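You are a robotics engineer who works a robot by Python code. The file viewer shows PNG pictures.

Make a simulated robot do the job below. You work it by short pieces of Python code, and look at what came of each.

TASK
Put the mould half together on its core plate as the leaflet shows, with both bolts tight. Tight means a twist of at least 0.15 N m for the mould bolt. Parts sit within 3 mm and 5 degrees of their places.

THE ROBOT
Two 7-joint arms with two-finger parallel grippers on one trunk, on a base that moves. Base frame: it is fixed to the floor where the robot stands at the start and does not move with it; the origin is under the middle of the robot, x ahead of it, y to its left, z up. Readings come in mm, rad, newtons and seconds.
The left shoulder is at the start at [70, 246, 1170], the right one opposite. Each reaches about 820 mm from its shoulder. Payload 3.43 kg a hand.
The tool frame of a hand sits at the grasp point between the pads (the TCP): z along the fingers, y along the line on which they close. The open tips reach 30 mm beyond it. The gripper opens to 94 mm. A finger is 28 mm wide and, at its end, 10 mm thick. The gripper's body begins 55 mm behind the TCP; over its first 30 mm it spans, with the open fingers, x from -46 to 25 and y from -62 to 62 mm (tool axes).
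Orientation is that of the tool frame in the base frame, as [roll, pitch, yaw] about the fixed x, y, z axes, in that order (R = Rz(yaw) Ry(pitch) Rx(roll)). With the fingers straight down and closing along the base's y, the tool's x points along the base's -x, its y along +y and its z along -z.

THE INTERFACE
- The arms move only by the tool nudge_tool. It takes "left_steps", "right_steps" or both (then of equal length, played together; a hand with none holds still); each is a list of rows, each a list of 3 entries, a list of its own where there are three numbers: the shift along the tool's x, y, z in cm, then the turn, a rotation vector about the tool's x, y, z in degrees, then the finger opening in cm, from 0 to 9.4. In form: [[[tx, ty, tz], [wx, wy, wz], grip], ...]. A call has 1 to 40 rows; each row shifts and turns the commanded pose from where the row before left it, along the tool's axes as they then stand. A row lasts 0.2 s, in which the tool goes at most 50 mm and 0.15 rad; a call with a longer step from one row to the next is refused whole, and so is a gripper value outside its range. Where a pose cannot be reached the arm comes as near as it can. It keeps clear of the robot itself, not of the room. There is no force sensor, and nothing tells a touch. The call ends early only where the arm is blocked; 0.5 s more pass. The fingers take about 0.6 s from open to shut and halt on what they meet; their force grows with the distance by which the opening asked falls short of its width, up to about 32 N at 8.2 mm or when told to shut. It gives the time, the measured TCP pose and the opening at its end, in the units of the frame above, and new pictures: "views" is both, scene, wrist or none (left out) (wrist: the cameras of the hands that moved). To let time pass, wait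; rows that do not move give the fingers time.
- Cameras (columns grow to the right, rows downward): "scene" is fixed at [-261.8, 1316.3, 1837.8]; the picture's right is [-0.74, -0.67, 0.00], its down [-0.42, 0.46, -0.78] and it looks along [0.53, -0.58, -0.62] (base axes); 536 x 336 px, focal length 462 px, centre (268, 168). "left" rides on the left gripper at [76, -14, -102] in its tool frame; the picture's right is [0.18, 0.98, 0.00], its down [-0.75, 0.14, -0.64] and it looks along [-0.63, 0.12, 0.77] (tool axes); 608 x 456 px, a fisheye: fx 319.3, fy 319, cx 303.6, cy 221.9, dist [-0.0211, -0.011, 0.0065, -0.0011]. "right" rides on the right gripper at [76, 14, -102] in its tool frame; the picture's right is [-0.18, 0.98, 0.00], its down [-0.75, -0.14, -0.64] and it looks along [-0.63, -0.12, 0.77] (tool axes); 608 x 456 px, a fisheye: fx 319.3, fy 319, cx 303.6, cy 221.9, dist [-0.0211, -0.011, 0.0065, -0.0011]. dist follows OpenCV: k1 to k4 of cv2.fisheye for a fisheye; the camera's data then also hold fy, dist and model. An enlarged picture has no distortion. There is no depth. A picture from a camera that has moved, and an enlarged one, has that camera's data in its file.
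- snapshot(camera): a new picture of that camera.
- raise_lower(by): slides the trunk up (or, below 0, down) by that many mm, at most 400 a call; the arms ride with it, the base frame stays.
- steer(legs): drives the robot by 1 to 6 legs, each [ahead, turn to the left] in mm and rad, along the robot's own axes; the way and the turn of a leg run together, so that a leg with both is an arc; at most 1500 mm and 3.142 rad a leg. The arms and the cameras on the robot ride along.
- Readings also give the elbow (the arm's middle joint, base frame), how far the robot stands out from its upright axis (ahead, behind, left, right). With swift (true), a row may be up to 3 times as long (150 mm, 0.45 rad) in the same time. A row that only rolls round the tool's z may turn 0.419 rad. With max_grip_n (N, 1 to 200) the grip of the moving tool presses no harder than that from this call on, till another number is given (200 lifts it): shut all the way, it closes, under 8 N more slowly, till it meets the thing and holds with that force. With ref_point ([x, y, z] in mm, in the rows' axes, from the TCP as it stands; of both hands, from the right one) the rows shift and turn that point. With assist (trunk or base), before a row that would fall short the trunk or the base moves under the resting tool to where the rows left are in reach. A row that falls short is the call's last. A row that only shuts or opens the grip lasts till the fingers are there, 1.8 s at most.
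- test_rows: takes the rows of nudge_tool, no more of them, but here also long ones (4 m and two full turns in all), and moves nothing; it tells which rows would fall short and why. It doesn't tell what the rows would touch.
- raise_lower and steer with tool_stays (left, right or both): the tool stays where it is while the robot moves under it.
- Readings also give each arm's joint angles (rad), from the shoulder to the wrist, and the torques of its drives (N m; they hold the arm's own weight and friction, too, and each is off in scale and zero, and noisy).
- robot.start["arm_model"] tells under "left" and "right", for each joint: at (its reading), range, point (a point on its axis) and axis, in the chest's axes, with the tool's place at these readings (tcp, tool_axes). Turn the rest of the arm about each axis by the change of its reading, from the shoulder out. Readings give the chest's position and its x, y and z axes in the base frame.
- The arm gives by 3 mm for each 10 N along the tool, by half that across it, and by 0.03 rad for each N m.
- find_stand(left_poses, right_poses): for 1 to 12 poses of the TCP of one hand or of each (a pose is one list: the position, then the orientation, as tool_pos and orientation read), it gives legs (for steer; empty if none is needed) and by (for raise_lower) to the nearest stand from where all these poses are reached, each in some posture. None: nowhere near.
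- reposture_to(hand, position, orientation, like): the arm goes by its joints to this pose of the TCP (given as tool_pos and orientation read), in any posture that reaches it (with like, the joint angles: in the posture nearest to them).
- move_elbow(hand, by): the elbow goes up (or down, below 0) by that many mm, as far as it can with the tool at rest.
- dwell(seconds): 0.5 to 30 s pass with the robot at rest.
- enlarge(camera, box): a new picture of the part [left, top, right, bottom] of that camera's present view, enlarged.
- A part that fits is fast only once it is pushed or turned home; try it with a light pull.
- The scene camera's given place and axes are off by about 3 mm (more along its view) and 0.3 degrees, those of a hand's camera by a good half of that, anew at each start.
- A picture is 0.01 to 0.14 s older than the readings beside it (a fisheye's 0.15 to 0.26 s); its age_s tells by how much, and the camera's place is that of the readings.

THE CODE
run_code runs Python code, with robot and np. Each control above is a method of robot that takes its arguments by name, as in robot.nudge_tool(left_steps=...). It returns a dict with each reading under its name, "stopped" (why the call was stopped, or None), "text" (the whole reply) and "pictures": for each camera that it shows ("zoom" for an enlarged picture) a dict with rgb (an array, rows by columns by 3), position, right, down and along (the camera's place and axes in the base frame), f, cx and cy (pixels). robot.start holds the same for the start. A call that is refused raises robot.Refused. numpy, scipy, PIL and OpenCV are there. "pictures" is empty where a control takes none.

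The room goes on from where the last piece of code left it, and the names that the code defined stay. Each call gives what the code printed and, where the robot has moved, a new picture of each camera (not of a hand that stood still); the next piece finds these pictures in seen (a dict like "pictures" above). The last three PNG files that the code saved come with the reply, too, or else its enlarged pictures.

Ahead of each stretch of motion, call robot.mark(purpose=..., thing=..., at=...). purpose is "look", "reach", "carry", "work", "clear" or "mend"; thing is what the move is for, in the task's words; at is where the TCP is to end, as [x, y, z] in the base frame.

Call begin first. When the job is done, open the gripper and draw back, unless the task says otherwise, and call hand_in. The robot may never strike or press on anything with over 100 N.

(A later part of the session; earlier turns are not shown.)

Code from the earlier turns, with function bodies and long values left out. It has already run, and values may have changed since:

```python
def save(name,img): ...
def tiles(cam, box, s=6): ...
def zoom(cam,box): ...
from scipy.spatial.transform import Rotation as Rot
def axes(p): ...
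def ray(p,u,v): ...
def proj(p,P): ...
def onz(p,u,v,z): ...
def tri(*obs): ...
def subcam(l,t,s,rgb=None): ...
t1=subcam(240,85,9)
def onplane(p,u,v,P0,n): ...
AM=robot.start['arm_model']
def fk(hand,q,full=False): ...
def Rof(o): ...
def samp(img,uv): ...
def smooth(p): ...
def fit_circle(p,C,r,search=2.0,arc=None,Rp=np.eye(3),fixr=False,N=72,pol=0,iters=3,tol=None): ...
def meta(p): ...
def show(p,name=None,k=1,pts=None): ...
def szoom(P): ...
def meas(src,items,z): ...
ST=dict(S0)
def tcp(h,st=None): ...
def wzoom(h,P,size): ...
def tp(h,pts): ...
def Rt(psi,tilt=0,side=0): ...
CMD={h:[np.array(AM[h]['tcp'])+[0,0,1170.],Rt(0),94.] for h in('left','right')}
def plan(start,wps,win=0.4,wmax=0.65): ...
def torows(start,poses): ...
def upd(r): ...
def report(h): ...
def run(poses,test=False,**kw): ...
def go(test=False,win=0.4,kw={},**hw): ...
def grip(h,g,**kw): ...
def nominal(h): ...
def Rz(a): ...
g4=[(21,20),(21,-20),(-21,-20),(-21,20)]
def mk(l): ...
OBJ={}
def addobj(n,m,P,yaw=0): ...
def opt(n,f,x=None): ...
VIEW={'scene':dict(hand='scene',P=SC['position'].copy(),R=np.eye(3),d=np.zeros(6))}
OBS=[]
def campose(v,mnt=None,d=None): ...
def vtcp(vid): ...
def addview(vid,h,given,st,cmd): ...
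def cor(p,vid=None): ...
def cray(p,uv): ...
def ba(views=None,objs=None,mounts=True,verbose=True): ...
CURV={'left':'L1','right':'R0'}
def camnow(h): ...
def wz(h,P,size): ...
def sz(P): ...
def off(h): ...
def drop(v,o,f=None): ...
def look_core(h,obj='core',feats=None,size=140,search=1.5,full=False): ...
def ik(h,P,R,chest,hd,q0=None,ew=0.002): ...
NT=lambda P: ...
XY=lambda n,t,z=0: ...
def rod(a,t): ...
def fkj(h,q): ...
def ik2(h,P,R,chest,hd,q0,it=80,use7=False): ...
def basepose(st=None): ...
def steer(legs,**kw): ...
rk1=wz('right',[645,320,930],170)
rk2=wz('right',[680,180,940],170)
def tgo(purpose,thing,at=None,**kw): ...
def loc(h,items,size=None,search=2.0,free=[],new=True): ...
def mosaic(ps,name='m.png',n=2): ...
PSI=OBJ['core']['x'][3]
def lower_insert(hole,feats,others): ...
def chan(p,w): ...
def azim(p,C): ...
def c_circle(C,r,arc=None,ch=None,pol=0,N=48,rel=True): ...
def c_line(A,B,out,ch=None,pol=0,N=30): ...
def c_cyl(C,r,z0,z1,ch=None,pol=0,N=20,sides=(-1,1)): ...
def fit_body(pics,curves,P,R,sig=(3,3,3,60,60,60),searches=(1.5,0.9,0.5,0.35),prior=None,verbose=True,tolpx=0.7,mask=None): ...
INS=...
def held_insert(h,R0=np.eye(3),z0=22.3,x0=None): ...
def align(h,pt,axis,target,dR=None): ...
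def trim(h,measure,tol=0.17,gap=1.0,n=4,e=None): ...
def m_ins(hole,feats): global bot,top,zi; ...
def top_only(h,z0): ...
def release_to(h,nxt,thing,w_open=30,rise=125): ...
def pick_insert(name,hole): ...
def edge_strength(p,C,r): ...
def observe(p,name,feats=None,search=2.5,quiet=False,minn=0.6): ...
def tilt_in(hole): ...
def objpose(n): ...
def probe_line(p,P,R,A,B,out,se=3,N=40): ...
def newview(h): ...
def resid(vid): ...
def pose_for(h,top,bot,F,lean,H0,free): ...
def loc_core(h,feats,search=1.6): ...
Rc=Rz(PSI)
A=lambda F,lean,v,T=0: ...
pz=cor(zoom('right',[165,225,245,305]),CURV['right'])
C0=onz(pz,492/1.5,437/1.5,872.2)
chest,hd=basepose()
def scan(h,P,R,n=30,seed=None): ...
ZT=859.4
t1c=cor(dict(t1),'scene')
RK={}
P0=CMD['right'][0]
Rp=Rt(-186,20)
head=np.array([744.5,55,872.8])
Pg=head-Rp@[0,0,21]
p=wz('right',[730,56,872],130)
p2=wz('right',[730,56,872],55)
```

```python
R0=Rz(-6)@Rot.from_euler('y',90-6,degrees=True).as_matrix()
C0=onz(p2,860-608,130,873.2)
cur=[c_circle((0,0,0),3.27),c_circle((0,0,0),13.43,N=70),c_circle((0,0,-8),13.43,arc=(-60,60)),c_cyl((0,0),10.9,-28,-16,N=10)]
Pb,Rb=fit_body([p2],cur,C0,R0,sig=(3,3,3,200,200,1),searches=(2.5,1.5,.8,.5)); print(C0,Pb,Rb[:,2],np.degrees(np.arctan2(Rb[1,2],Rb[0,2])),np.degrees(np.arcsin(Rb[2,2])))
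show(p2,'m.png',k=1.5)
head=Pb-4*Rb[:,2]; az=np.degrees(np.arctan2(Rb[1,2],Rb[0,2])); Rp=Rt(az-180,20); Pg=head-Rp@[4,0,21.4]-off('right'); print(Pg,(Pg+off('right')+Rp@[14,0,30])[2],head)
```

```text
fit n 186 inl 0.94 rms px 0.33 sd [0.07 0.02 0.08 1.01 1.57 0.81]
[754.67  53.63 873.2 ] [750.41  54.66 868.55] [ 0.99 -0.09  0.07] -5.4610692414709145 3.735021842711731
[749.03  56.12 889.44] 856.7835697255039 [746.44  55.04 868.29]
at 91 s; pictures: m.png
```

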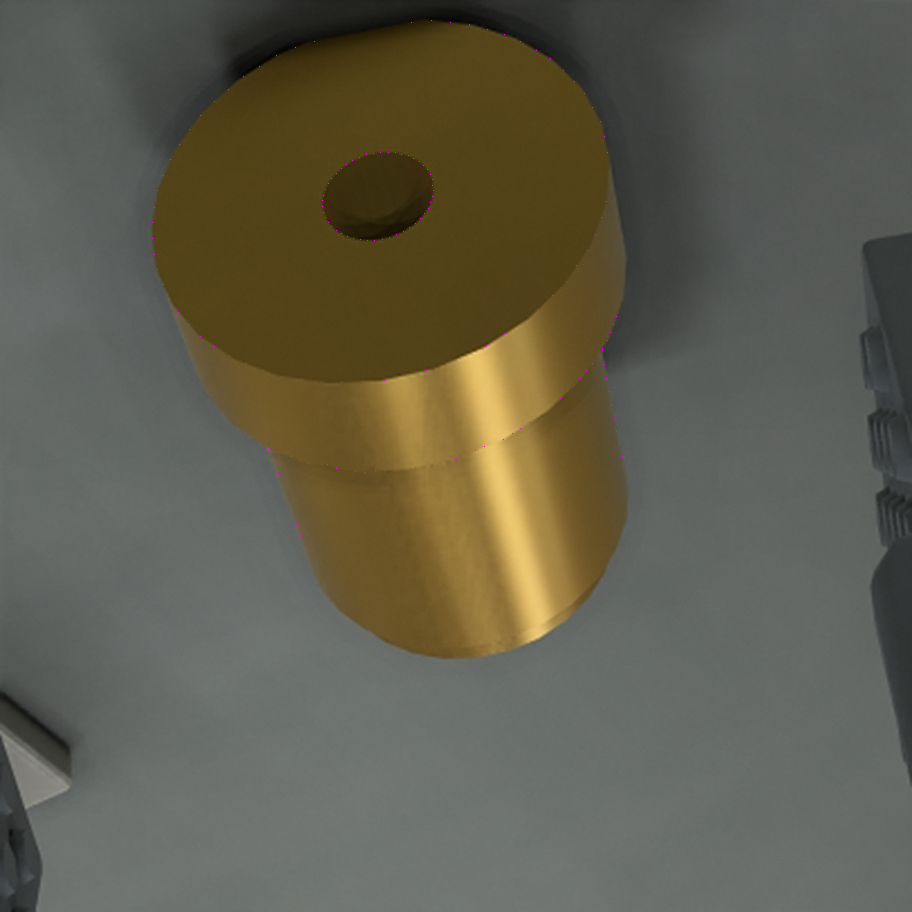

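```python
v=VIEW[CURV['right']]; print(v['raw']['cam'][0],v['raw']['read'][0],v['raw']['cmd'][0])
p=wz('left',opt('spA',(0,0,-25)),150); Ps,Rs=objpose('spA')
print('top edges',probe_line(p,Ps,Rs,(-50,-15,0),(50,-15,0),(0,-1,0)),probe_line(p,Ps,Rs,(-50,15,0),(50,15,0),(0,1,0)))
print('ends',probe_line(p,Ps,Rs,(62.5,-10,0),(62.5,10,0),(1,0,0)),probe_line(p,Ps,Rs,(-62.5,-10,0),(-62.5,10,0),(-1,0,0)))
print('bottom',probe_line(p,Ps,Rs,(-50,-15,-55),(50,-15,-55),(0,0,-1),se=8))
s=sz(opt('spA',(0,0,-25))); print('scene bottom',probe_line(s,Ps,Rs,(-50,-15,-55),(50,-15,-55),(0,0,-1),se=8),probe_line(s,Ps,Rs,(-62.5,-12,-55),(-62.5,12,-55),(0,0,-1),se=8))
Py,Ry=objpose('yellow'); s2=sz(Py)
print('yellow',[probe_line(s2,Py,Ry,*a) for a in [((-62.5,-20,0),(-62.5,20,0),(-1,0,0)),((62.5,-20,0),(62.5,20,0),(1,0,0)),((-50,30,0),(50,30,0),(0,1,0)),((-50,-30,0),(50,-30,0),(0,-1,0))]],probe_line(s2,Py,Ry,(-62.5,-20,-8),(-62.5,20,-8),(0,0,-1),se=6))
mosaic([p,s,s2],n=3)
```

```text
[766.11  50.68 930.39] [766.3  52.1 930.5] [765.25  52.82 930.12]
top edges [(-0.2, 4.0)] [(0.2, 4.07)]
ends [(1.16, 3.75)] [(-0.04, 6.43)]
bottom [(-7.68, 0.11), (-7.52, 0.12), (-6.88, 0.13), (-6.56, 0.14), (-6.44, 0.15), (-6.16, 0.15), (-6.08, 0.15), (-5.92, 0.15), (-5.44, 0.16), (-4.24, 0.2), (-4.16, 0.2), (-3.44, 0.23), (-2.6, 0.27), (-2.4, 0.27), (-2.2, 0.27), (-1.88, 0.27), (-1.76, 0.27), (-1.04, 0.19), (1.08, 0.37), (1.36, 0.36)]
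scene bottom [(-0.88, 0.18), (1.28, 0.58), (1.64, 0.67)] [(0.28, 0.17), (2.28, 0.63), (2.36, 0.61), (2.48, 0.56), (2.84, 0.38), (3.0, 0.32), (3.16, 0.25), (3.4, 0.22), (3.56, 0.21), (4.32, 0.18), (4.44, 0.18), (4.6, 0.17), (4.68, 0.17), (4.92, 0.21), (5.08, 0.21), (5.16, 0.21), (5.24, 0.22), (5.44, 0.23), (5.68, 0.25), (5.84, 0.25), (6.16, 0.23), (6.4, 0.22), (6.48, 0.22), (6.56, 0.22), (6.84, 0.22), (7.04, 0.22), (7.32, 0.2), (7.4, 0.2), (7.6, 0.2)]
yellow [[(0.56, 2.77)], [(0.64, 1.27)], [(-1.12, 2.4)], [(-1.08, 2.99)]] [(1.12, 1.58)]
at 91 s; pictures: m.png
```

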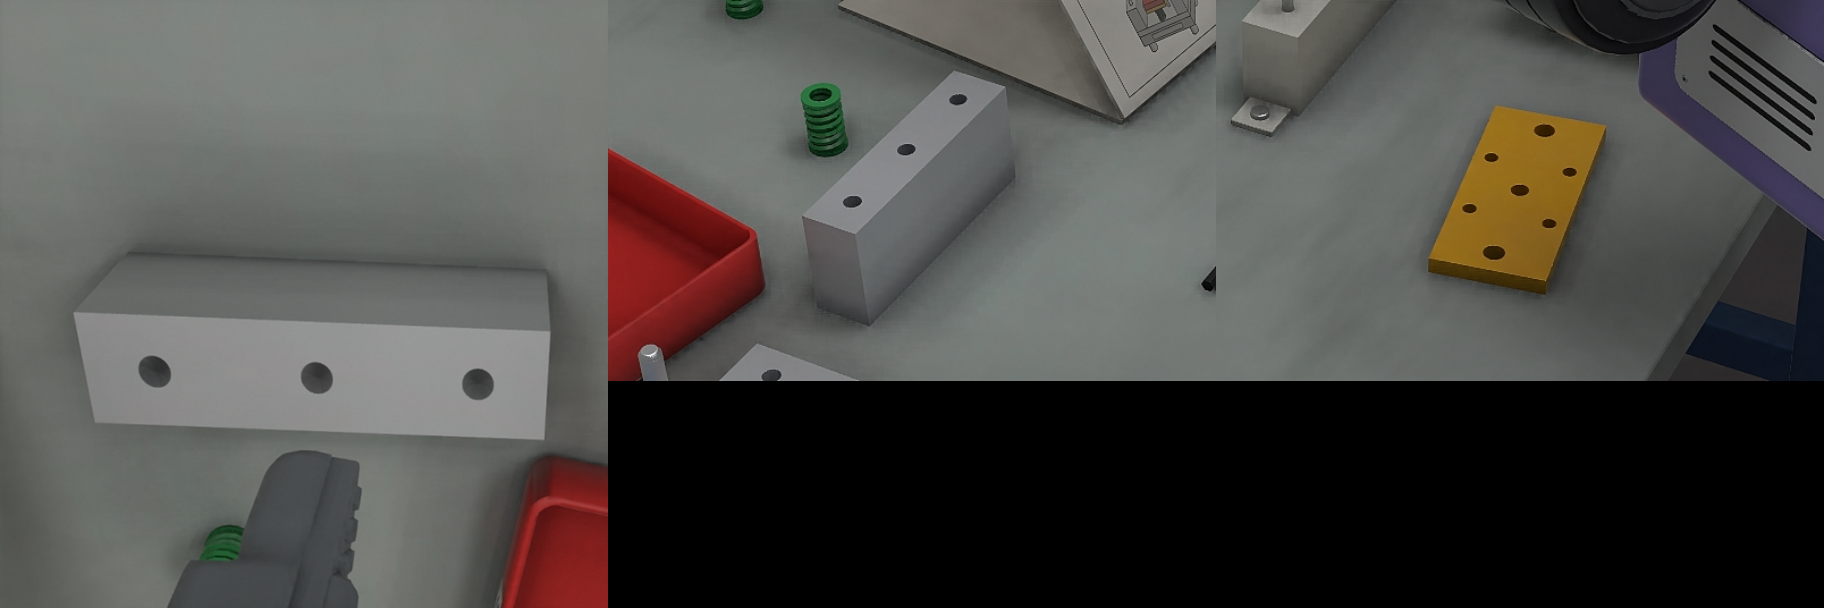

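```python
ZT=858.5
Pg=head-Rp@[3.5,0,22.4]-off('right')
robot.mark(purpose='mend',thing='core insert',at=Pg.tolist())
go(right=[(Pg-Rp@[0,0,12],Rp,40,60),(Pg,None,37,35),(None,None,12,50,0.5),(None,None,12,50,0.3)])
assert 22<ST['right_width']<28
def lying(R0,P0):
    newview('right'); P,R=vtcp(CURV['right']); p=wz('right',P+R@[0,0,26],60)
    cur=[c_circle((0,0,0),3.27),c_circle((0,0,0),13.43,N=70),c_circle((0,0,-8),13.43,arc=(-50,50))]
    Pb,Rb=fit_body([p],cur,P+R@P0,R@R0,sig=(3,3,3,100,100,1),searches=(2.5,1.5,.8,.5)); print('in tool',R.T@(Pb-P),R.T@Rb[:,2],'world',Pb,Rb[:,2]); return R.T@(Pb-P),R.T@Rb,p
Pi,Ri,p=lying(Rp.T@Rb,np.array([3.5,0,22.4])+4*Rp.T@Rb[:,2]); show(p,'m.png');
```

```text
right tcp [749.6  56.1 892. ] cmd [749.84  56.05 890.21] d [-0.24  0.05  1.79] drot [-0.   -0.23  0.01] w 24.5 
  q [1.555, 0.178, 1.23, 0.869, 1.319, 1.953, -0.127] elbow [508.9, -60.5, 1156.4] tq [17.58, -1.12, 5.32, -0.74, 0.34, 0.09, -0.03] chest [217.7, 283.5, 1168.8] t 94.5
fit n 158 inl 0.76 rms px 0.39 sd [0.1  0.03 0.08 1.04 2.38 3.13]
in tool [ 7.3  -0.11 19.45] [ 0.91 -0.01 -0.4 ] world [751.    54.86 872.06] [ 0.99 -0.08  0.07]
at 95 s; pictures: scene, right, m.png
```

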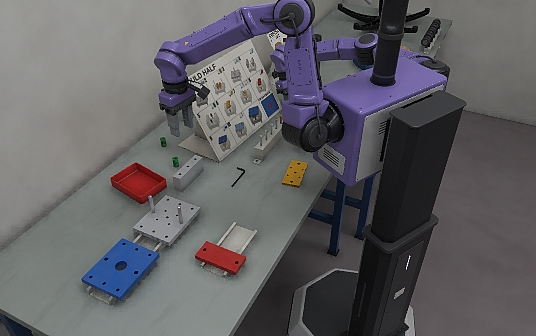

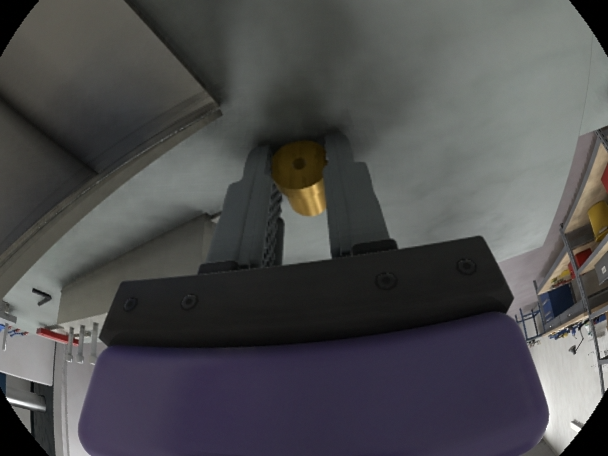

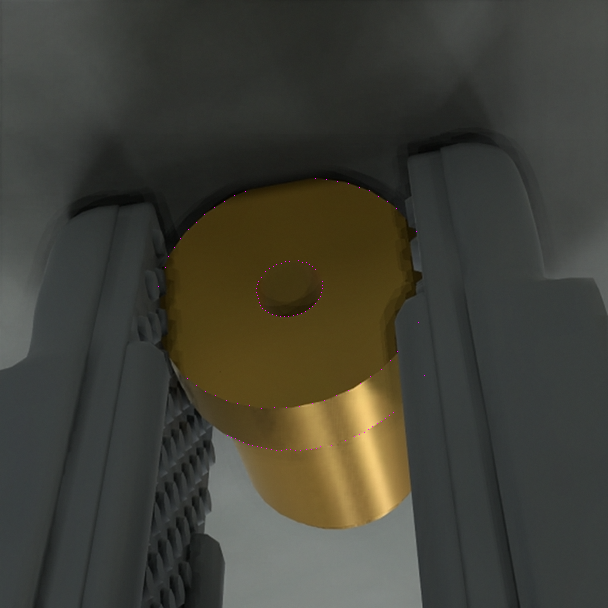

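```python
P0=CMD['right'][0]; Rs_=Rt(-186,-63); topS=np.array([668,-38,891.9]); Ps_=topS-Rs_@Pi-np.array([0.3,-1,0.5])
tgo('mend','core insert',right=[(P0+[0,0,25],None,None,80),(P0+[-35,-50,70],Rt(-186,-10),None,120),(Ps_+[0,0,40],Rt(-186,-55),None,120),(Ps_+[0,0,8],Rs_,None,60),(Ps_+[0,0,3],None,None,20)])
Pi,Ri,p=lying(Ri,Pi); show(p,'m.png');
```

```text
18 rows: every row is in reach
right tcp [647.8 -35.3 898.5] cmd [647.16 -34.95 896.72] d [ 0.64 -0.35  1.78] drot [0.23 0.3  0.03] w 24.5 
  q [1.304, 1.213, 1.185, 2.293, -0.51, 1.141, 1.435] elbow [289.4, -254.9, 1130.3] tq [10.38, 0.94, 7.21, 2.87, -0.93, -0.11, -0.08] chest [220.2, 282.6, 1170.4] t 98.5
fit n 161 inl 0.87 rms px 0.3 sd [0.06 0.01 0.1  2.96 2.13 1.01]
in tool [ 7.28 -0.11 19.65] [ 0.91 -0.01 -0.4 ] world [668.06 -36.95 895.71] [ 0.06 -0.    1.  ]
at 98 s; pictures: scene, right, m.png
```

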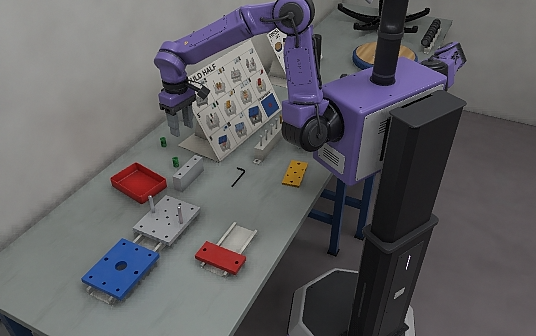

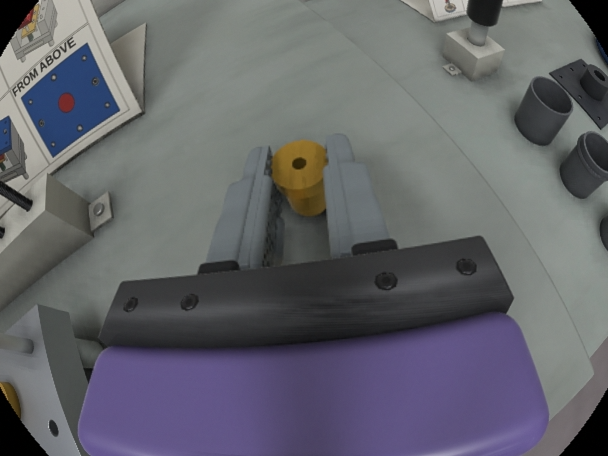

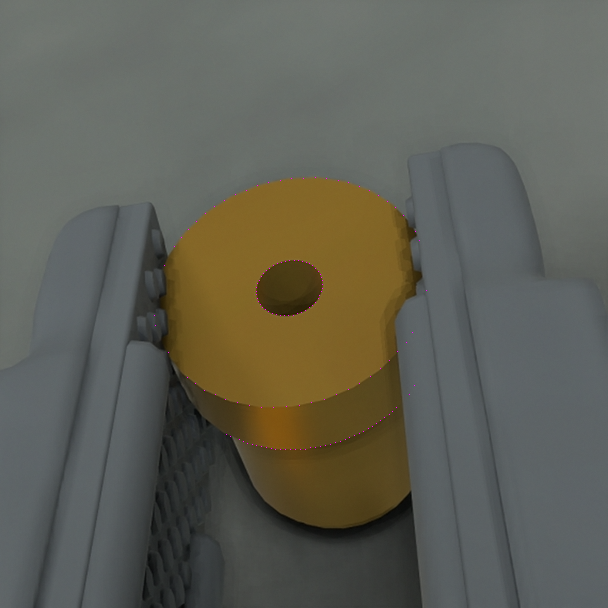

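```python
P0=CMD['right'][0]-[0,0,3.8]; topS=np.array([666.3,-37,891.4])
w=[(P0,None,None,15),(None,None,42,50,0.5),(None,None,42,50,0.2)]
for k in(0.33,0.66,1):
    R_=Rt(-186,-63*(1-k)); w.append((topS-R_@(Pi*(1-k)+k*np.array([0,0,19.]))-[0.3,-0.7,0.5],R_,42,100))
tgo('mend','core insert',right=w)
def standing(h,C):
    newview(h); zi=wz(h,C-[0,0,10],55); q=fit_circle(zi,C,13.43,search=4); zi['ov']=[]
    Pb,Rb=fit_body([zi],INS+[c_circle((0,0,0),13.43,arc=(55,125),N=15),c_circle((0,0,0),13.43,arc=(-125,-55),N=15)],q['C'],np.eye(3),sig=(3,3,3,20,20,1),searches=(2,1.5,.8,.4))
    P,R=vtcp(CURV[h]); print(Pb,'in tool',R.T@(Pb-P),np.degrees(Rb[:2,2])); return Pb,zi
Pb,zi=standing('right',topS); show(zi,'m.png');
```

```text
16 rows: every row is in reach
right tcp [665.9 -36.2 910.2] cmd [666.  -36.3 909.9] d [-0.1  0.1  0.3] drot [-0.2   0.02  0.1 ] w 41.7 
  q [1.676, 0.846, 1.246, 1.759, 1.127, 1.573, 0.307] elbow [392.8, -210.5, 1182.2] tq [16.55, -1.03, 8.34, -0.72, -0.08, 0.0, -0.03] chest [219.0, 283.6, 1170.9] t 102.4
fit n 198 inl 0.99 rms px 0.3 sd [0.03 0.01 0.06 0.63 0.65 1.  ]
[665.12 -39.04 891.94] in tool [-0.47  2.19 17.97] [0.89 0.15]
at 102 s; pictures: scene, right, m.png
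```

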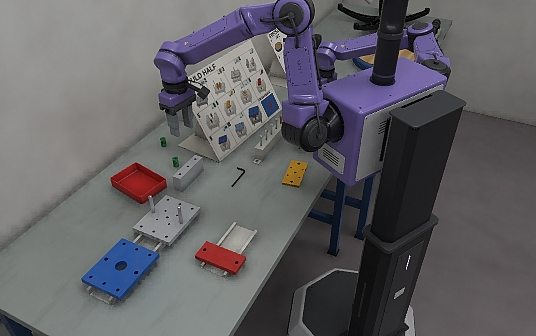

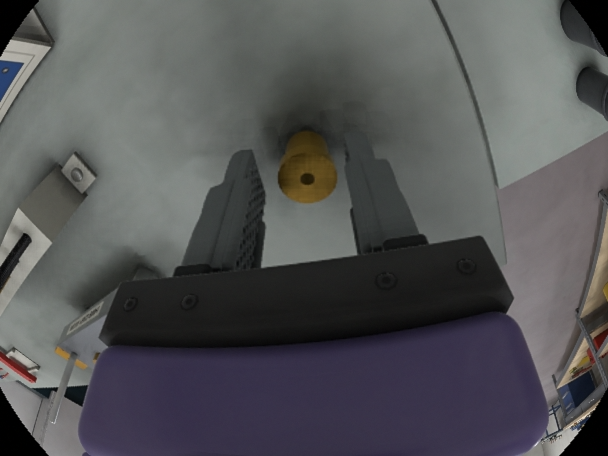

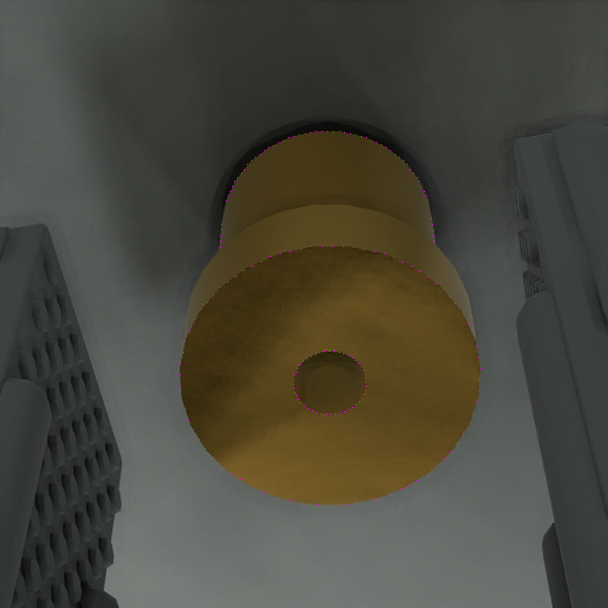

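```python
h='right'; tgt=CMD[h][0]+CMD[h][1]@[-0.4,2.2,0]
robot.mark(purpose='reach',thing='core insert',at=tgt.tolist())
go(right=[(tgt,None,34,20),(None,None,12,50,0.4),(None,None,12,50,0.3)])
assert 23<ST['right_width']<26.5
Rh=Rt(PSI-180,7.5); foot=opt('core',(-21-1.2,-20-1.0,6.0)); hov=foot-Rh@[0,0,48]-np.array([0.1,-1.6,0.5]); P0=CMD[h][0]; ey=Rz(PSI)[:,1]
tgo('carry','core insert',at=hov-[0,0,22],right=[(P0+[0,0,40],None,None,120),(P0+[-25,25,150],Rt(-178,2),None,180),(np.r_[(hov-ey*12)[:2],1068],Rt(PSI-180,5),None,180),(hov-ey*5+[0,0,65],Rt(PSI-180,6.5),None,150),(hov-ey*1.5+[0,0,8],Rh,None,120),(hov,None,None,25)])
ps=loc_core('right',['br','bl','c'])
Rg=Rot.from_rotvec(np.radians(7.5)*ey).as_matrix()
top,bot,zi=held_insert('right',Rg,18); H2=opt('core','h2'); print(Rc.T@(bot-H2))
ph=wz('right',opt('core','h2'),40); C=opt('core','h2'); az=azim(ph,C); q=fit_circle(chan(ph,[0,0,1]),C,11.65,arc=(az-70,az+70),search=1.2,pol=1,fixr=True); print('h2',q['C']-C,q['n'],q['rms'])
mosaic([zi,ph])
```

```text
right tcp [666.1 -39.  909.7] cmd [665.37 -38.45 909.9 ] d [ 0.73 -0.55 -0.2 ] drot [-0.2   0.02  0.1 ] w 24.6 
  q [1.679, 0.852, 1.244, 1.759, 1.127, 1.574, 0.302] elbow [394.0, -216.6, 1185.1] tq [16.03, -0.84, 8.66, -0.52, -0.09, -0.12, -0.04] chest [218.9, 283.6, 1170.9] t 104.4
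17 rows: every row is in reach
right tcp [530.  134.9 968.3] cmd [530.69 137.72 966.53] d [-0.69 -2.82  1.77] drot [ 0.16 -0.   -0.1 ] w 24.6 
  q [1.782, 0.613, 1.337, 2.183, 1.223, 1.744, 0.44] elbow [442.9, -166.5, 1216.7] tq [13.37, 0.09, 7.96, -0.61, 0.01, -0.03, -0.02] chest [219.1, 283.8, 1171.2] t 108.1
cost 1.0 n 12 rms mm 0.012 bad []
 view R42 [0.23 0.72 0.23 0.36 0.11 2.58] true-cmd [ 0.01 -1.69  1.69] [ 0.16 -0.02  0.07]
[('core', 'br', [-0.01, -0.0]), ('core', 'bl', [0.03, -0.0]), ('core', 'c', [-0.02, 0.0])]
fit n 169 inl 0.96 rms px 0.34 sd [0.04 0.01 0.05 0.62 0.6  0.99]
top in tool [ 0.19 -0.01 18.02] foot in tool [ 0.27 -0.21 48.02] axis lean deg [7.06 1.79]
[-1.   -0.73  7.12]
h2 [-0.47 -0.07  0.  ] 0.9027777777777778 0.0941225484708005
at 108 s; pictures: scene, right, m.png
```

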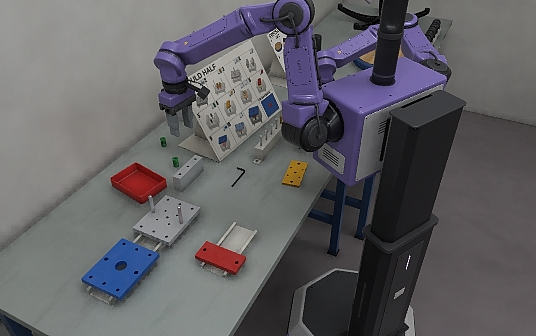

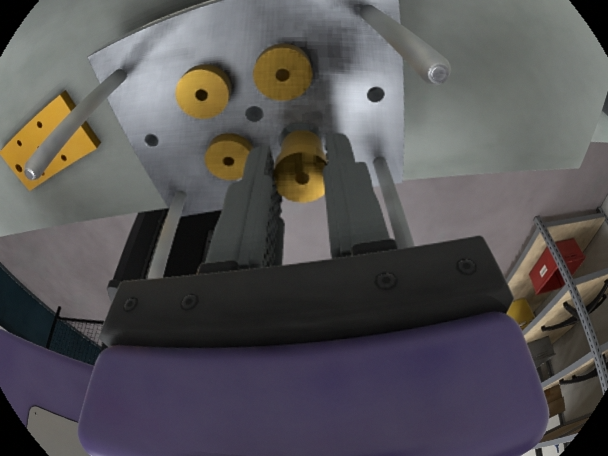

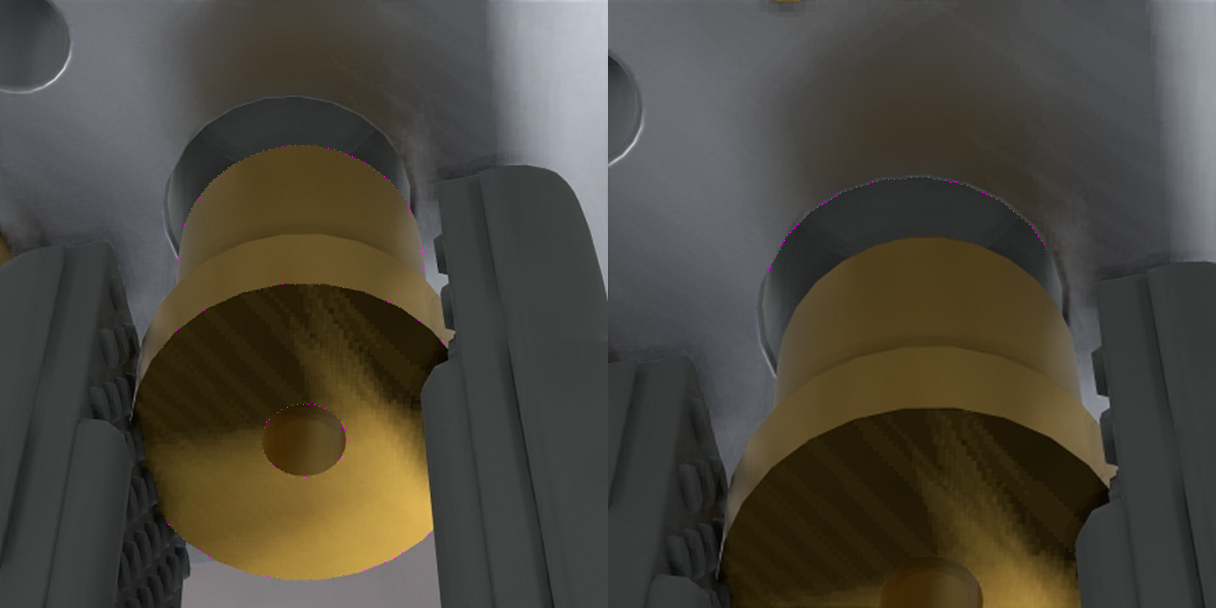

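```python
fr=np.array([0.0,-1.7,1.0]); H2=opt('core','h2')-[0.1,0,0]
A=lambda F,lean,v,T=0:(*pose_for('right',top,bot,F,lean,H2,fr),None,v,T)
go(right=[A((-0.5,-0.5,0.6),7.3,10),A((0.6,0.7,-0.6),7.3,3),A((0.7,0.8,-2.0),7.3,4)],win=0.2)
ps=loc_core('right',['br','bl','c'])
top,bot,zi=held_insert('right',Rg,18); print(Rc.T@(bot-H2),Rc.T@(top-H2)); show(zi,'m.png',k=1.5);
```

```text
right tcp [531.4 137.6 959.6] cmd [531.6  140.14 958.1 ] d [-0.2  -2.54  1.5 ] drot [-0.09  0.14  0.04] w 24.6 
  q [1.772, 0.586, 1.319, 2.173, 1.206, 1.738, 0.457] elbow [447.0, -159.3, 1211.8] tq [13.04, -0.29, 8.16, -0.42, 0.22, -0.26, -0.03] chest [219.1, 283.1, 1171.2] t 110.5
cost 1.3 n 12 rms mm 0.032 bad []
 view R43 [ 0.11  0.21  0.27 -0.16 -0.06 -1.54] true-cmd [ 0.   -2.11  1.59] [-0.1   0.07 -0.1 ]
[('core', 'br', [0.02, 0.01]), ('core', 'bl', [0.03, -0.0]), ('core', 'c', [-0.08, -0.01])]
fit n 133 inl 0.89 rms px 0.32 sd [0.08 0.02 0.1  1.04 1.85 1.  ]
top in tool [ 0.09 -0.02 18.19] foot in tool [ 0.08 -0.25 48.19] axis lean deg [7.18 2.52]
[ 0.22  0.28 -1.53] [ 4.21  0.36 28.2 ]
at 111 s; pictures: scene, right, m.png
```

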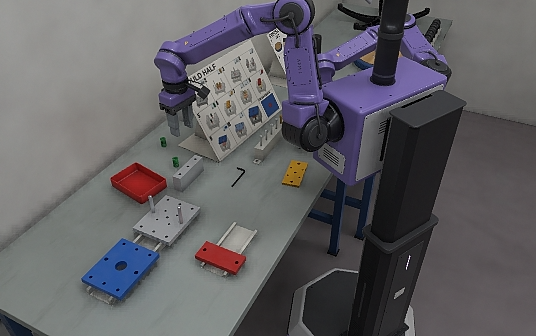

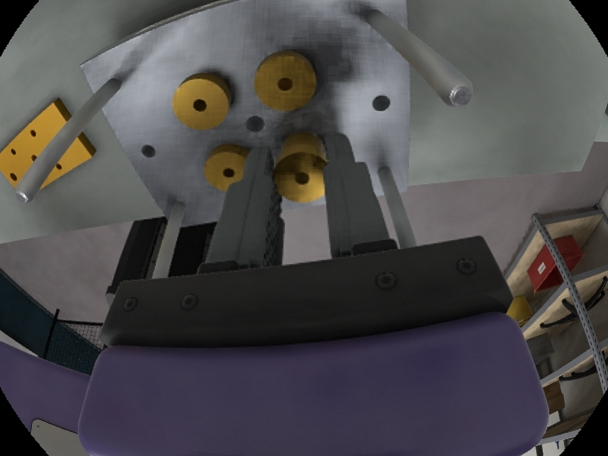

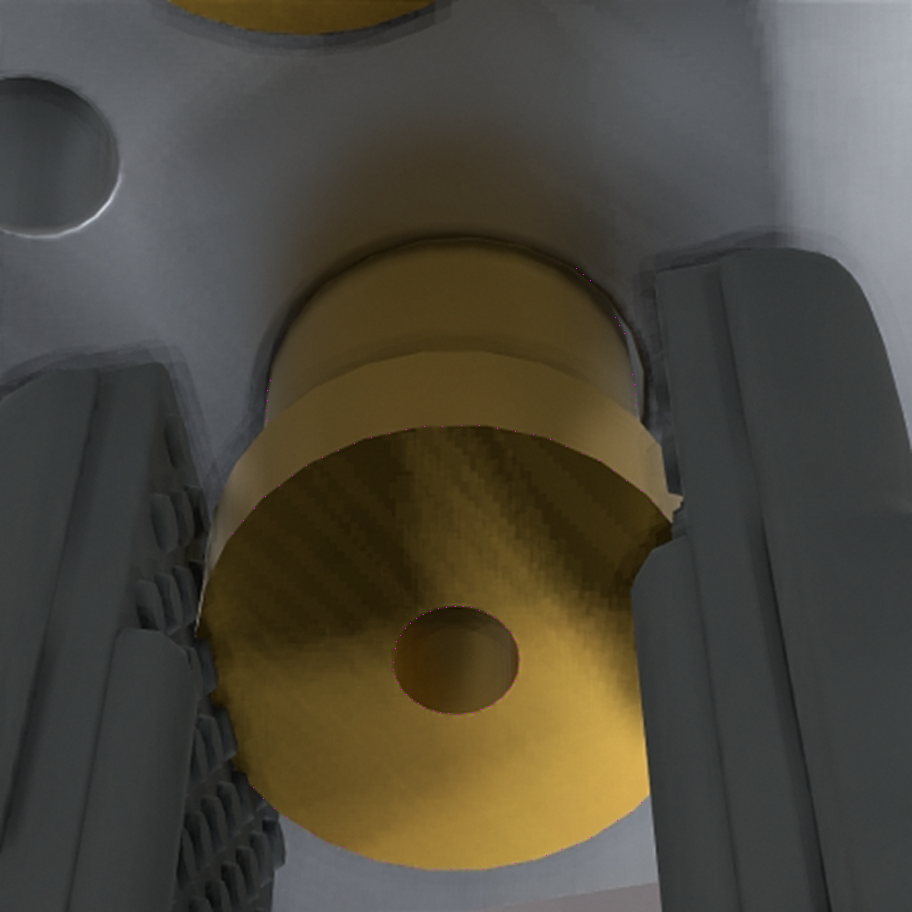

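```python
fr=np.array([0.0,-1.5,1.2])
A=lambda F,lean,v,T=0:(*pose_for('right',top,bot,F,lean,H2,fr),None,v,T)
go(right=[A((0.1,0,-3.0),2.5,8,0.5),A((0,0,-4.5),0,8,0.3),A((0,0,-8),0,12),A((0,0,-15.5),0,20)],win=0.2)
ps=loc_core('right',['br','bl','c'])
top,zi=top_only('right',18.1); print(Rc.T@(top-H2)); show(zi,'m.png');
```

```text
right tcp [525.4 137.  945.5] cmd [525.46 137.07 944.93] d [-0.06 -0.07  0.57] drot [ 0.16  0.39 -0.03] w 24.6 
  q [1.745, 0.661, 1.302, 2.283, 1.087, 1.63, 0.565] elbow [433.0, -177.6, 1206.0] tq [12.76, -0.65, 7.58, -0.42, -0.18, -0.2, 0.0] chest [218.9, 283.6, 1171.2] t 112.7
cost 0.8 n 12 rms mm 0.018 bad []
 view R44 [ 0.38 -1.17  1.25  0.19  0.06  1.29] true-cmd [ 0.57 -1.42  1.81] [0.23 0.41 0.05]
[('core', 'br', [-0.04, -0.02]), ('core', 'bl', [-0.01, -0.01]), ('core', 'c', [0.01, 0.01])]
[ 0.57  0.01 15.2 ]
at 113 s; pictures: scene, right, m.png
```

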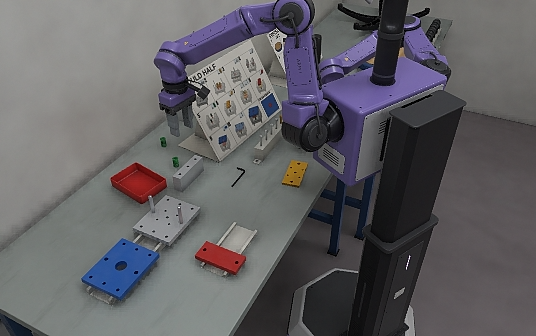

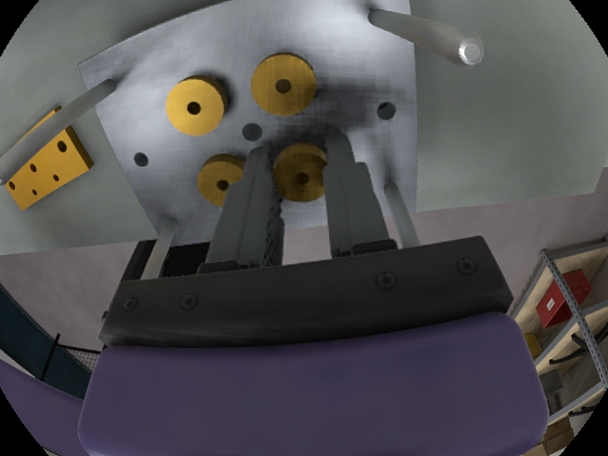

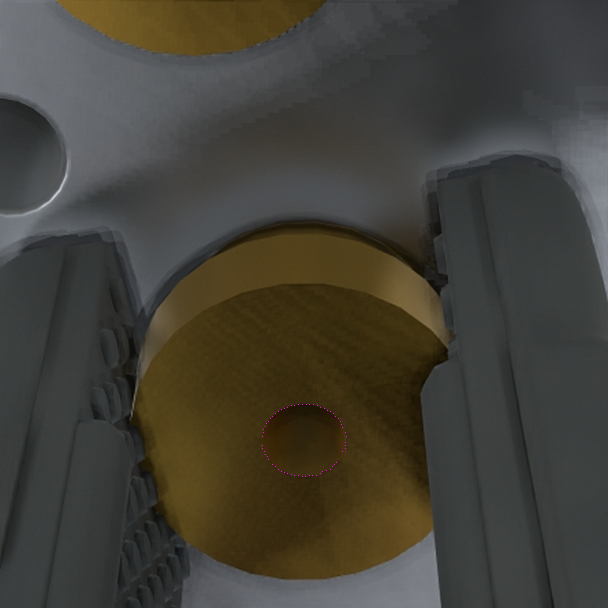

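```python
P0=CMD['right'][0]
tgo('clear','core insert',right=[(None,None,30,50,0.4),(None,None,30,50,0.3),(P0+[0,0,14],None,30,60),(P0+[0,0,45],None,60,120)])
ps=loc_core('right',['br','bl','c'])
HEAD=[c_circle((0,0,0),3.27),c_circle((0,0,0),13.43,N=90)]
ims=[]
for k in range(4):
    C=opt('core',(*g4[k],8)); p=wz('right',C,42); Pb,Rb=fit_body([p],HEAD,C,np.eye(3),sig=(2,2,3,5,5,1),searches=(1.5,.8,.5),verbose=False); print(k,Rc.T@(Pb-C),np.degrees(Rb[:2,2])); ims.append(p)
mosaic(ims)
```

```text
8 rows: every row is in reach
right tcp [524.7 136.3 991.7] cmd [525.46 137.07 989.93] d [-0.76 -0.77  1.77] drot [-0.11 -0.06  0.09] w 60.1 
  q [1.834, 0.677, 1.379, 2.299, 1.18, 1.707, 0.524] elbow [425.3, -181.1, 1227.9] tq [12.5, -0.68, 7.31, -0.94, -0.15, -0.13, 0.0] chest [218.8, 284.0, 1171.2] t 114.9
cost 3.1 n 12 rms mm 0.055 bad []
 view R45 [-0.35 -0.71 -1.1   0.28  0.11  1.36] true-cmd [-0.19 -1.62  0.46] [-0.07 -0.11  0.09]
[('core', 'br', [0.03, -0.0]), ('core', 'bl', [0.06, -0.01]), ('core', 'c', [-0.13, 0.0])]
0 [-0.1   0.2   0.16] [0.03 0.04]
1 [0.34 0.16 0.44] [0.   0.09]
2 [ 0.44 -0.35  0.39] [-0.03 -0.01]
3 [0.36 0.17 0.29] [0.08 0.04]
at 115 s; pictures: scene, right, m.png
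```

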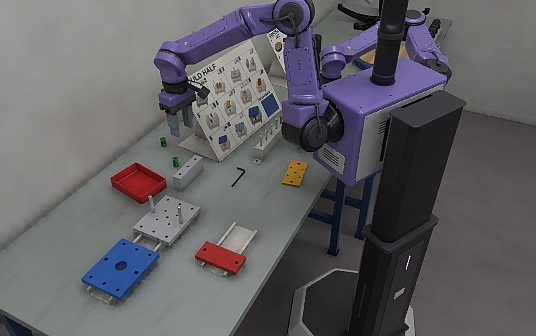

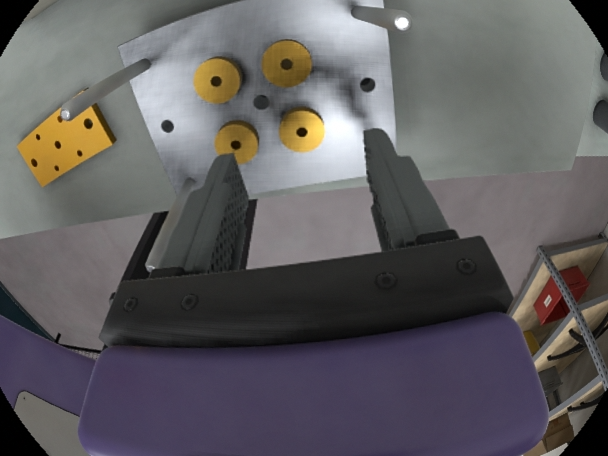

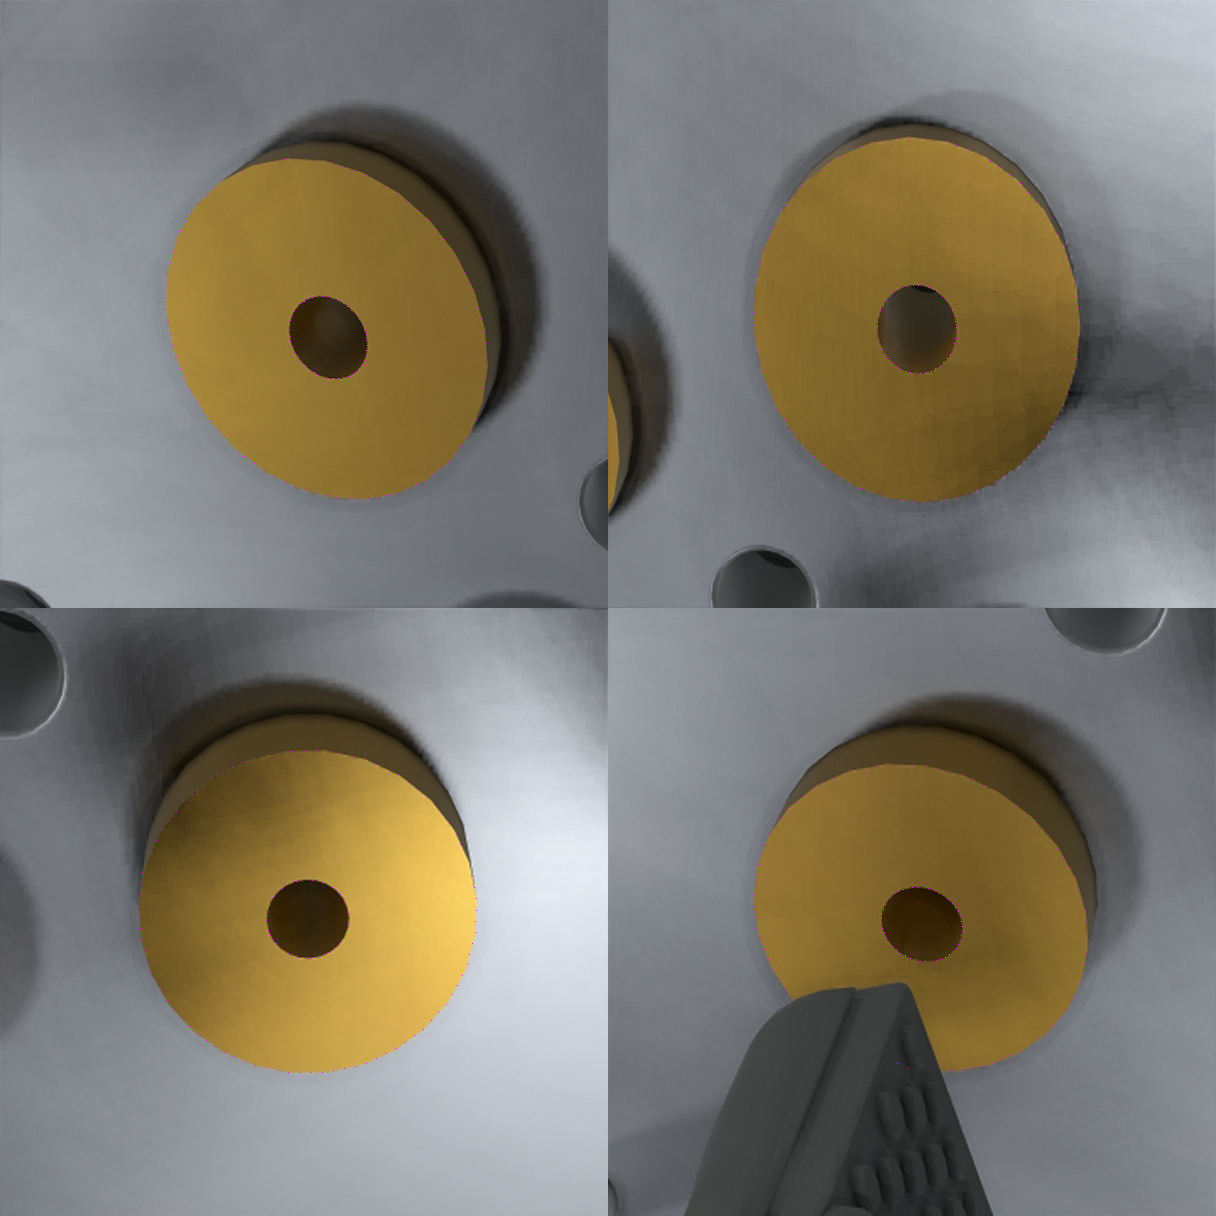

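```python
for k in range(4):
    addobj('j%d'%k,'insert',opt('core',(*g4[k],8.2))); observe(ims[k],'j%d'%k,search=1)
PW=opt('core',(14,-205,195)); RW=Rt(PSI-270,33); P0=CMD['right'][0]
tgo('clear','core insert',right=[(P0+[0,0,65],None,70,200),(opt('core',(0,-110,185)),Rt(PSI-225,15),94,200),(PW,RW,94,200)])
newview('right'); pw=wz('right',opt('core',(0,0,30)),200)
observe(pw,'core',['c','bl','br'],search=3)
for k in range(4): observe(pw,'j%d'%k,search=3)
ba(views=[CURV['right']],objs=[],mounts=False); resid(CURV['right']); show(pw,'m.png',k=2);
```

```text
R45 j0 {'c': [-0.1, 0.2]} miss []
R45 j1 {'c': [0.2, 0.3]} miss []
R45 j2 {'c': [0.4, -0.2]} miss []
R45 j3 {'c': [0.2, 0.3]} miss []
17 rows: every row is in reach
right tcp [ 617.3  -31.  1109.5] cmd [ 616.97  -29.18 1108.44] d [ 0.33 -1.82  1.06] drot [-0.28  0.14  0.11] w 91.8 
  q [1.836, 1.045, 1.515, 1.698, 1.627, 2.016, 1.079] elbow [339.9, -239.6, 1214.6] tq [15.09, -1.65, 8.36, -1.45, 0.5, 0.22, 0.0] chest [219.2, 283.6, 1169.7] t 118.7
R46 core {'br': [3.0, 1.8]} miss ['c', 'bl']
R46 j0 {} miss ['c']
R46 j1 {} miss ['c']
R46 j2 {} miss ['c']
R46 j3 {} miss ['c']
cost 1.3 n 8 rms mm 0.012 bad []
 view R46 [-3.03 -1.33 -0.38 -0.08  0.14  0.48] true-cmd [-2.37 -3.    0.08] [-0.29  0.16  0.07]
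[('core', 'br', [0.01, 0.01])]
at 119 s; pictures: scene, right, m.png
```

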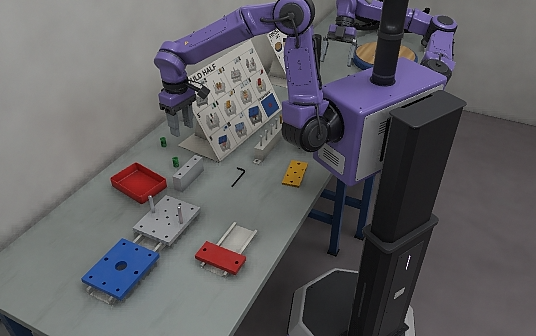

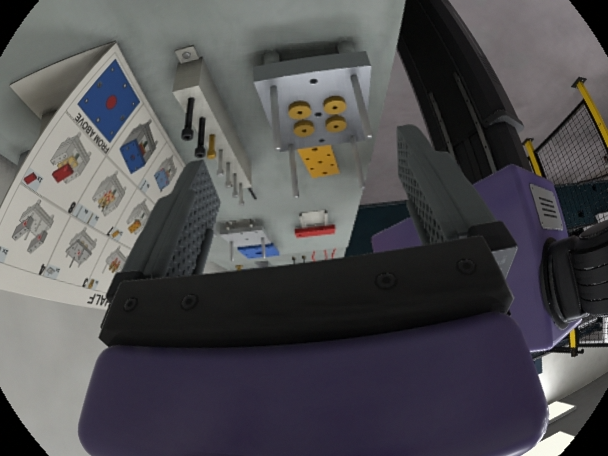

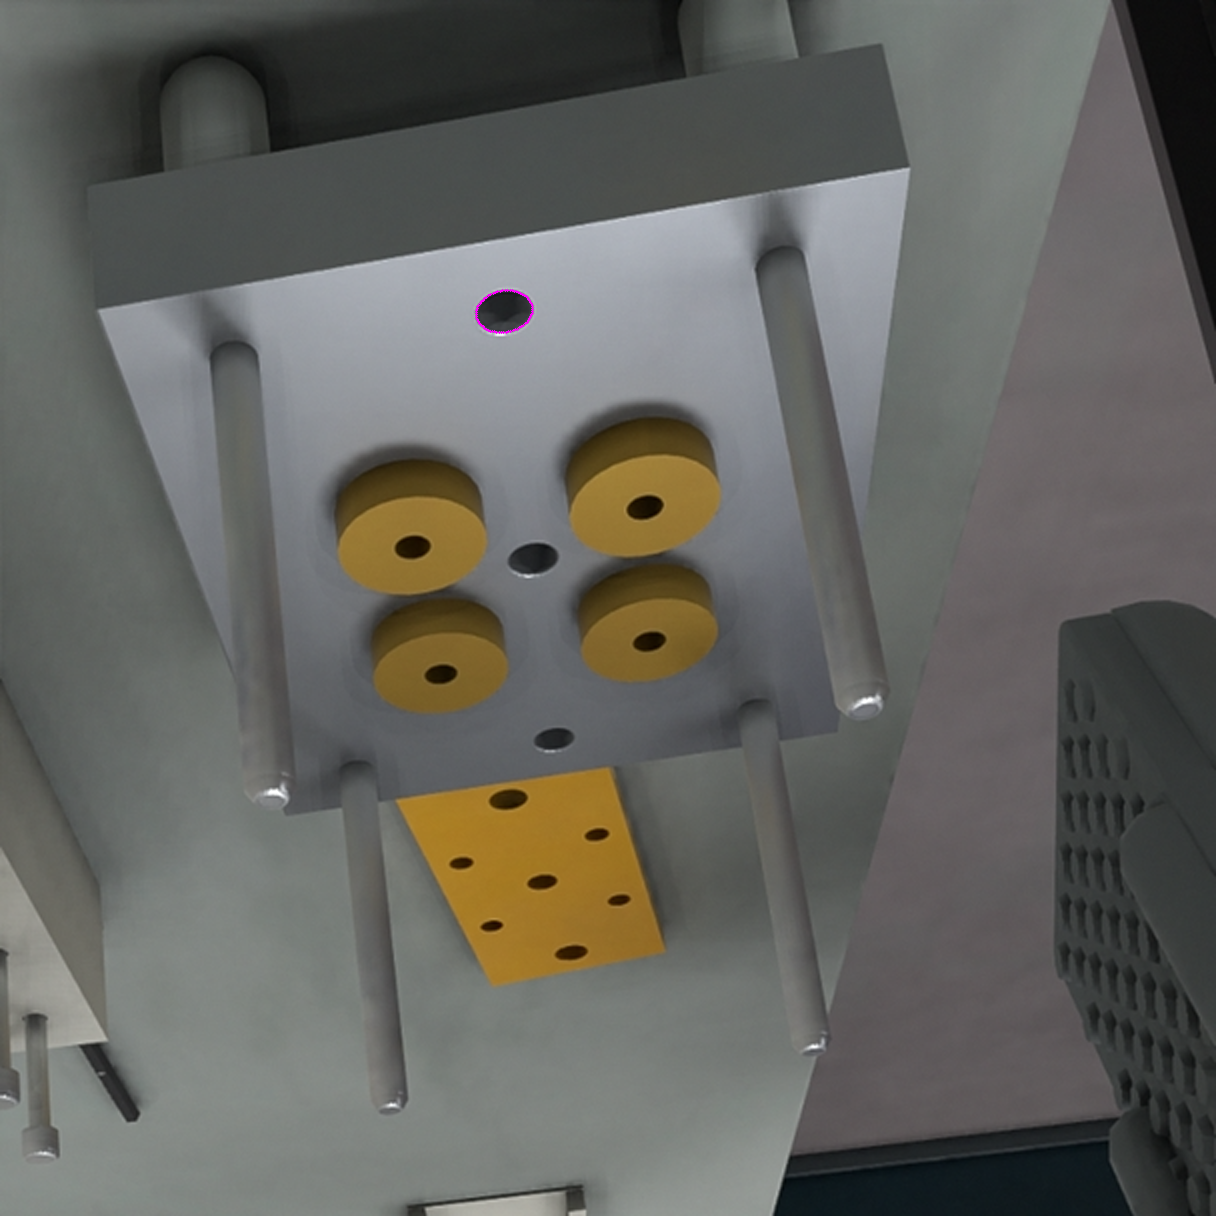

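```python
vid=CURV['right']; drop(vid,'core')
a=wz('right',opt('core',(0,-10,4)),125)
observe(a,'core',['c','bl','br'],search=2.5)
for k in range(4): observe(a,'j%d'%k,search=2.5)
b=wz('right',opt('yellow','c'),120); observe(b,'yellow',search=3)
drop('R31','i0'); drop('R30','i0'); drop('R30','yellow'); drop('R30','core'); drop('R31','core')
keep=['L0','R0','L1','L2','L3','L4','L5','L6','R7','R8','R9','R12','R15','R16','R17','R21','R29','R42','R45',vid]
OBS_old=list(OBS); OBS[:]=[o for o in OBS if o['v'] in keep or o['v']=='scene']
for v in keep: VIEW[v]['sig']=np.array([.7,.7,.7,1.5,1.5,1.5])
# the core plate may have been nudged while the inserts went in: give its later pose its own name
addobj('core0','core',OBJ['core']['x'][:3],OBJ['core']['x'][3])
for o in OBS:
    if o['o']=='core' and o['v'] not in('R42','R45',vid): o['o']='core0'
ba(views=keep); print(OBJ['core0']['x'],OBJ['core']['x'],OBJ['yellow']['x'],OBJ['grey']['x']); resid(vid); resid('R45')
```

```text
R46 core {'c': [1.7, 1.6], 'br': [0.0, 0.0]} miss ['bl']
R46 j0 {'c': [2.5, 1.5]} miss []
R46 j1 {'c': [1.9, 0.6]} miss []
R46 j2 {'c': [1.2, 1.7]} miss []
R46 j3 {} miss ['c']
R46 yellow {} miss ['c', 'pf', 'pn', 'h0', 'h1', 'h2', 'h3']
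cost 190.4 n 669 rms mm 0.075 bad [('R46', 'core', 'br', [1.01, -0.23]), ('R46', 'j0', 'c', [-0.75, -0.02])]
 mount left [-0.69 -1.47 -0.13  2.51  3.78 -2.65]
 mount right [-0.15 -0.54 -1.88 -6.28 -0.62 -1.77]
 mount scene [ 1.86  1.94 -0.34  0.6  -1.09 -3.25]
 view R29 [ 0.12 -0.72 -0.16 -0.16  0.02 -0.26] true-cmd [ 0.85 -1.   -0.62] [-0.12  0.03  0.31]
 view R42 [ 1.3   0.38  1.09  0.11 -0.41 -1.4 ] true-cmd [ 1.08 -2.04  2.55] [ 0.14 -0.05 -0.16]
 view R45 [ 0.88 -0.88 -0.06 -1.11  0.39 -2.82] true-cmd [ 1.03 -1.79  1.49] [-0.15 -0.09 -0.15]
 view R46 [-2.18  0.51 -1.03 -0.43  0.64  5.67] true-cmd [-1.53 -1.16 -0.56] [-0.31  0.19  0.36]
 obj insA [546.6    3.74 892.21   0.  ]
 obj insB [622.41 -15.87 892.22   0.  ]
 obj insC [747.08 -17.62 891.72   0.  ]
 obj spr1 [806.11 606.4  897.     0.  ]
 obj spr2 [931.85 561.56 897.     0.  ]
 obj i0 [552.53 186.41 922.2    0.  ]
 obj i1 [565.54 148.67 921.44   0.  ]
 obj j0 [554.55 186.43 922.86   0.  ]
 obj j1 [567.23 148.49 922.43   0.  ]
 obj j2 [527.75 134.98 923.39   0.  ]
 obj j3 [514.27 173.72 921.51   0.  ]
 obj core0 [538.99 161.14 914.07  18.27]
[538.99 161.14 914.07  18.27] [540.92 160.63 914.69  18.02] [479.62 365.7  868.11 -64.89] [604.41 800.23 893.09  15.4 ]
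[('core', 'c', [0.14, 0.39]), ('core', 'br', [-0.95, -0.42]), ('j0', 'c', [0.77, -0.02]), ('j1', 'c', [0.06, -0.01]), ('j2', 'c', [-0.26, 0.05])]
[('core', 'br', [0.07, -0.03]), ('core', 'bl', [0.05, 0.01]), ('core', 'c', [-0.14, 0.06]), ('j0', 'c', [-0.02, -0.0]), ('j1', 'c', [-0.01, -0.0]), ('j2', 'c', [0.02, 0.0]), ('j3', 'c', [0.0, 0.0])]
at 119 s; pictures: 402_zoom.png, 403_zoom.png
```

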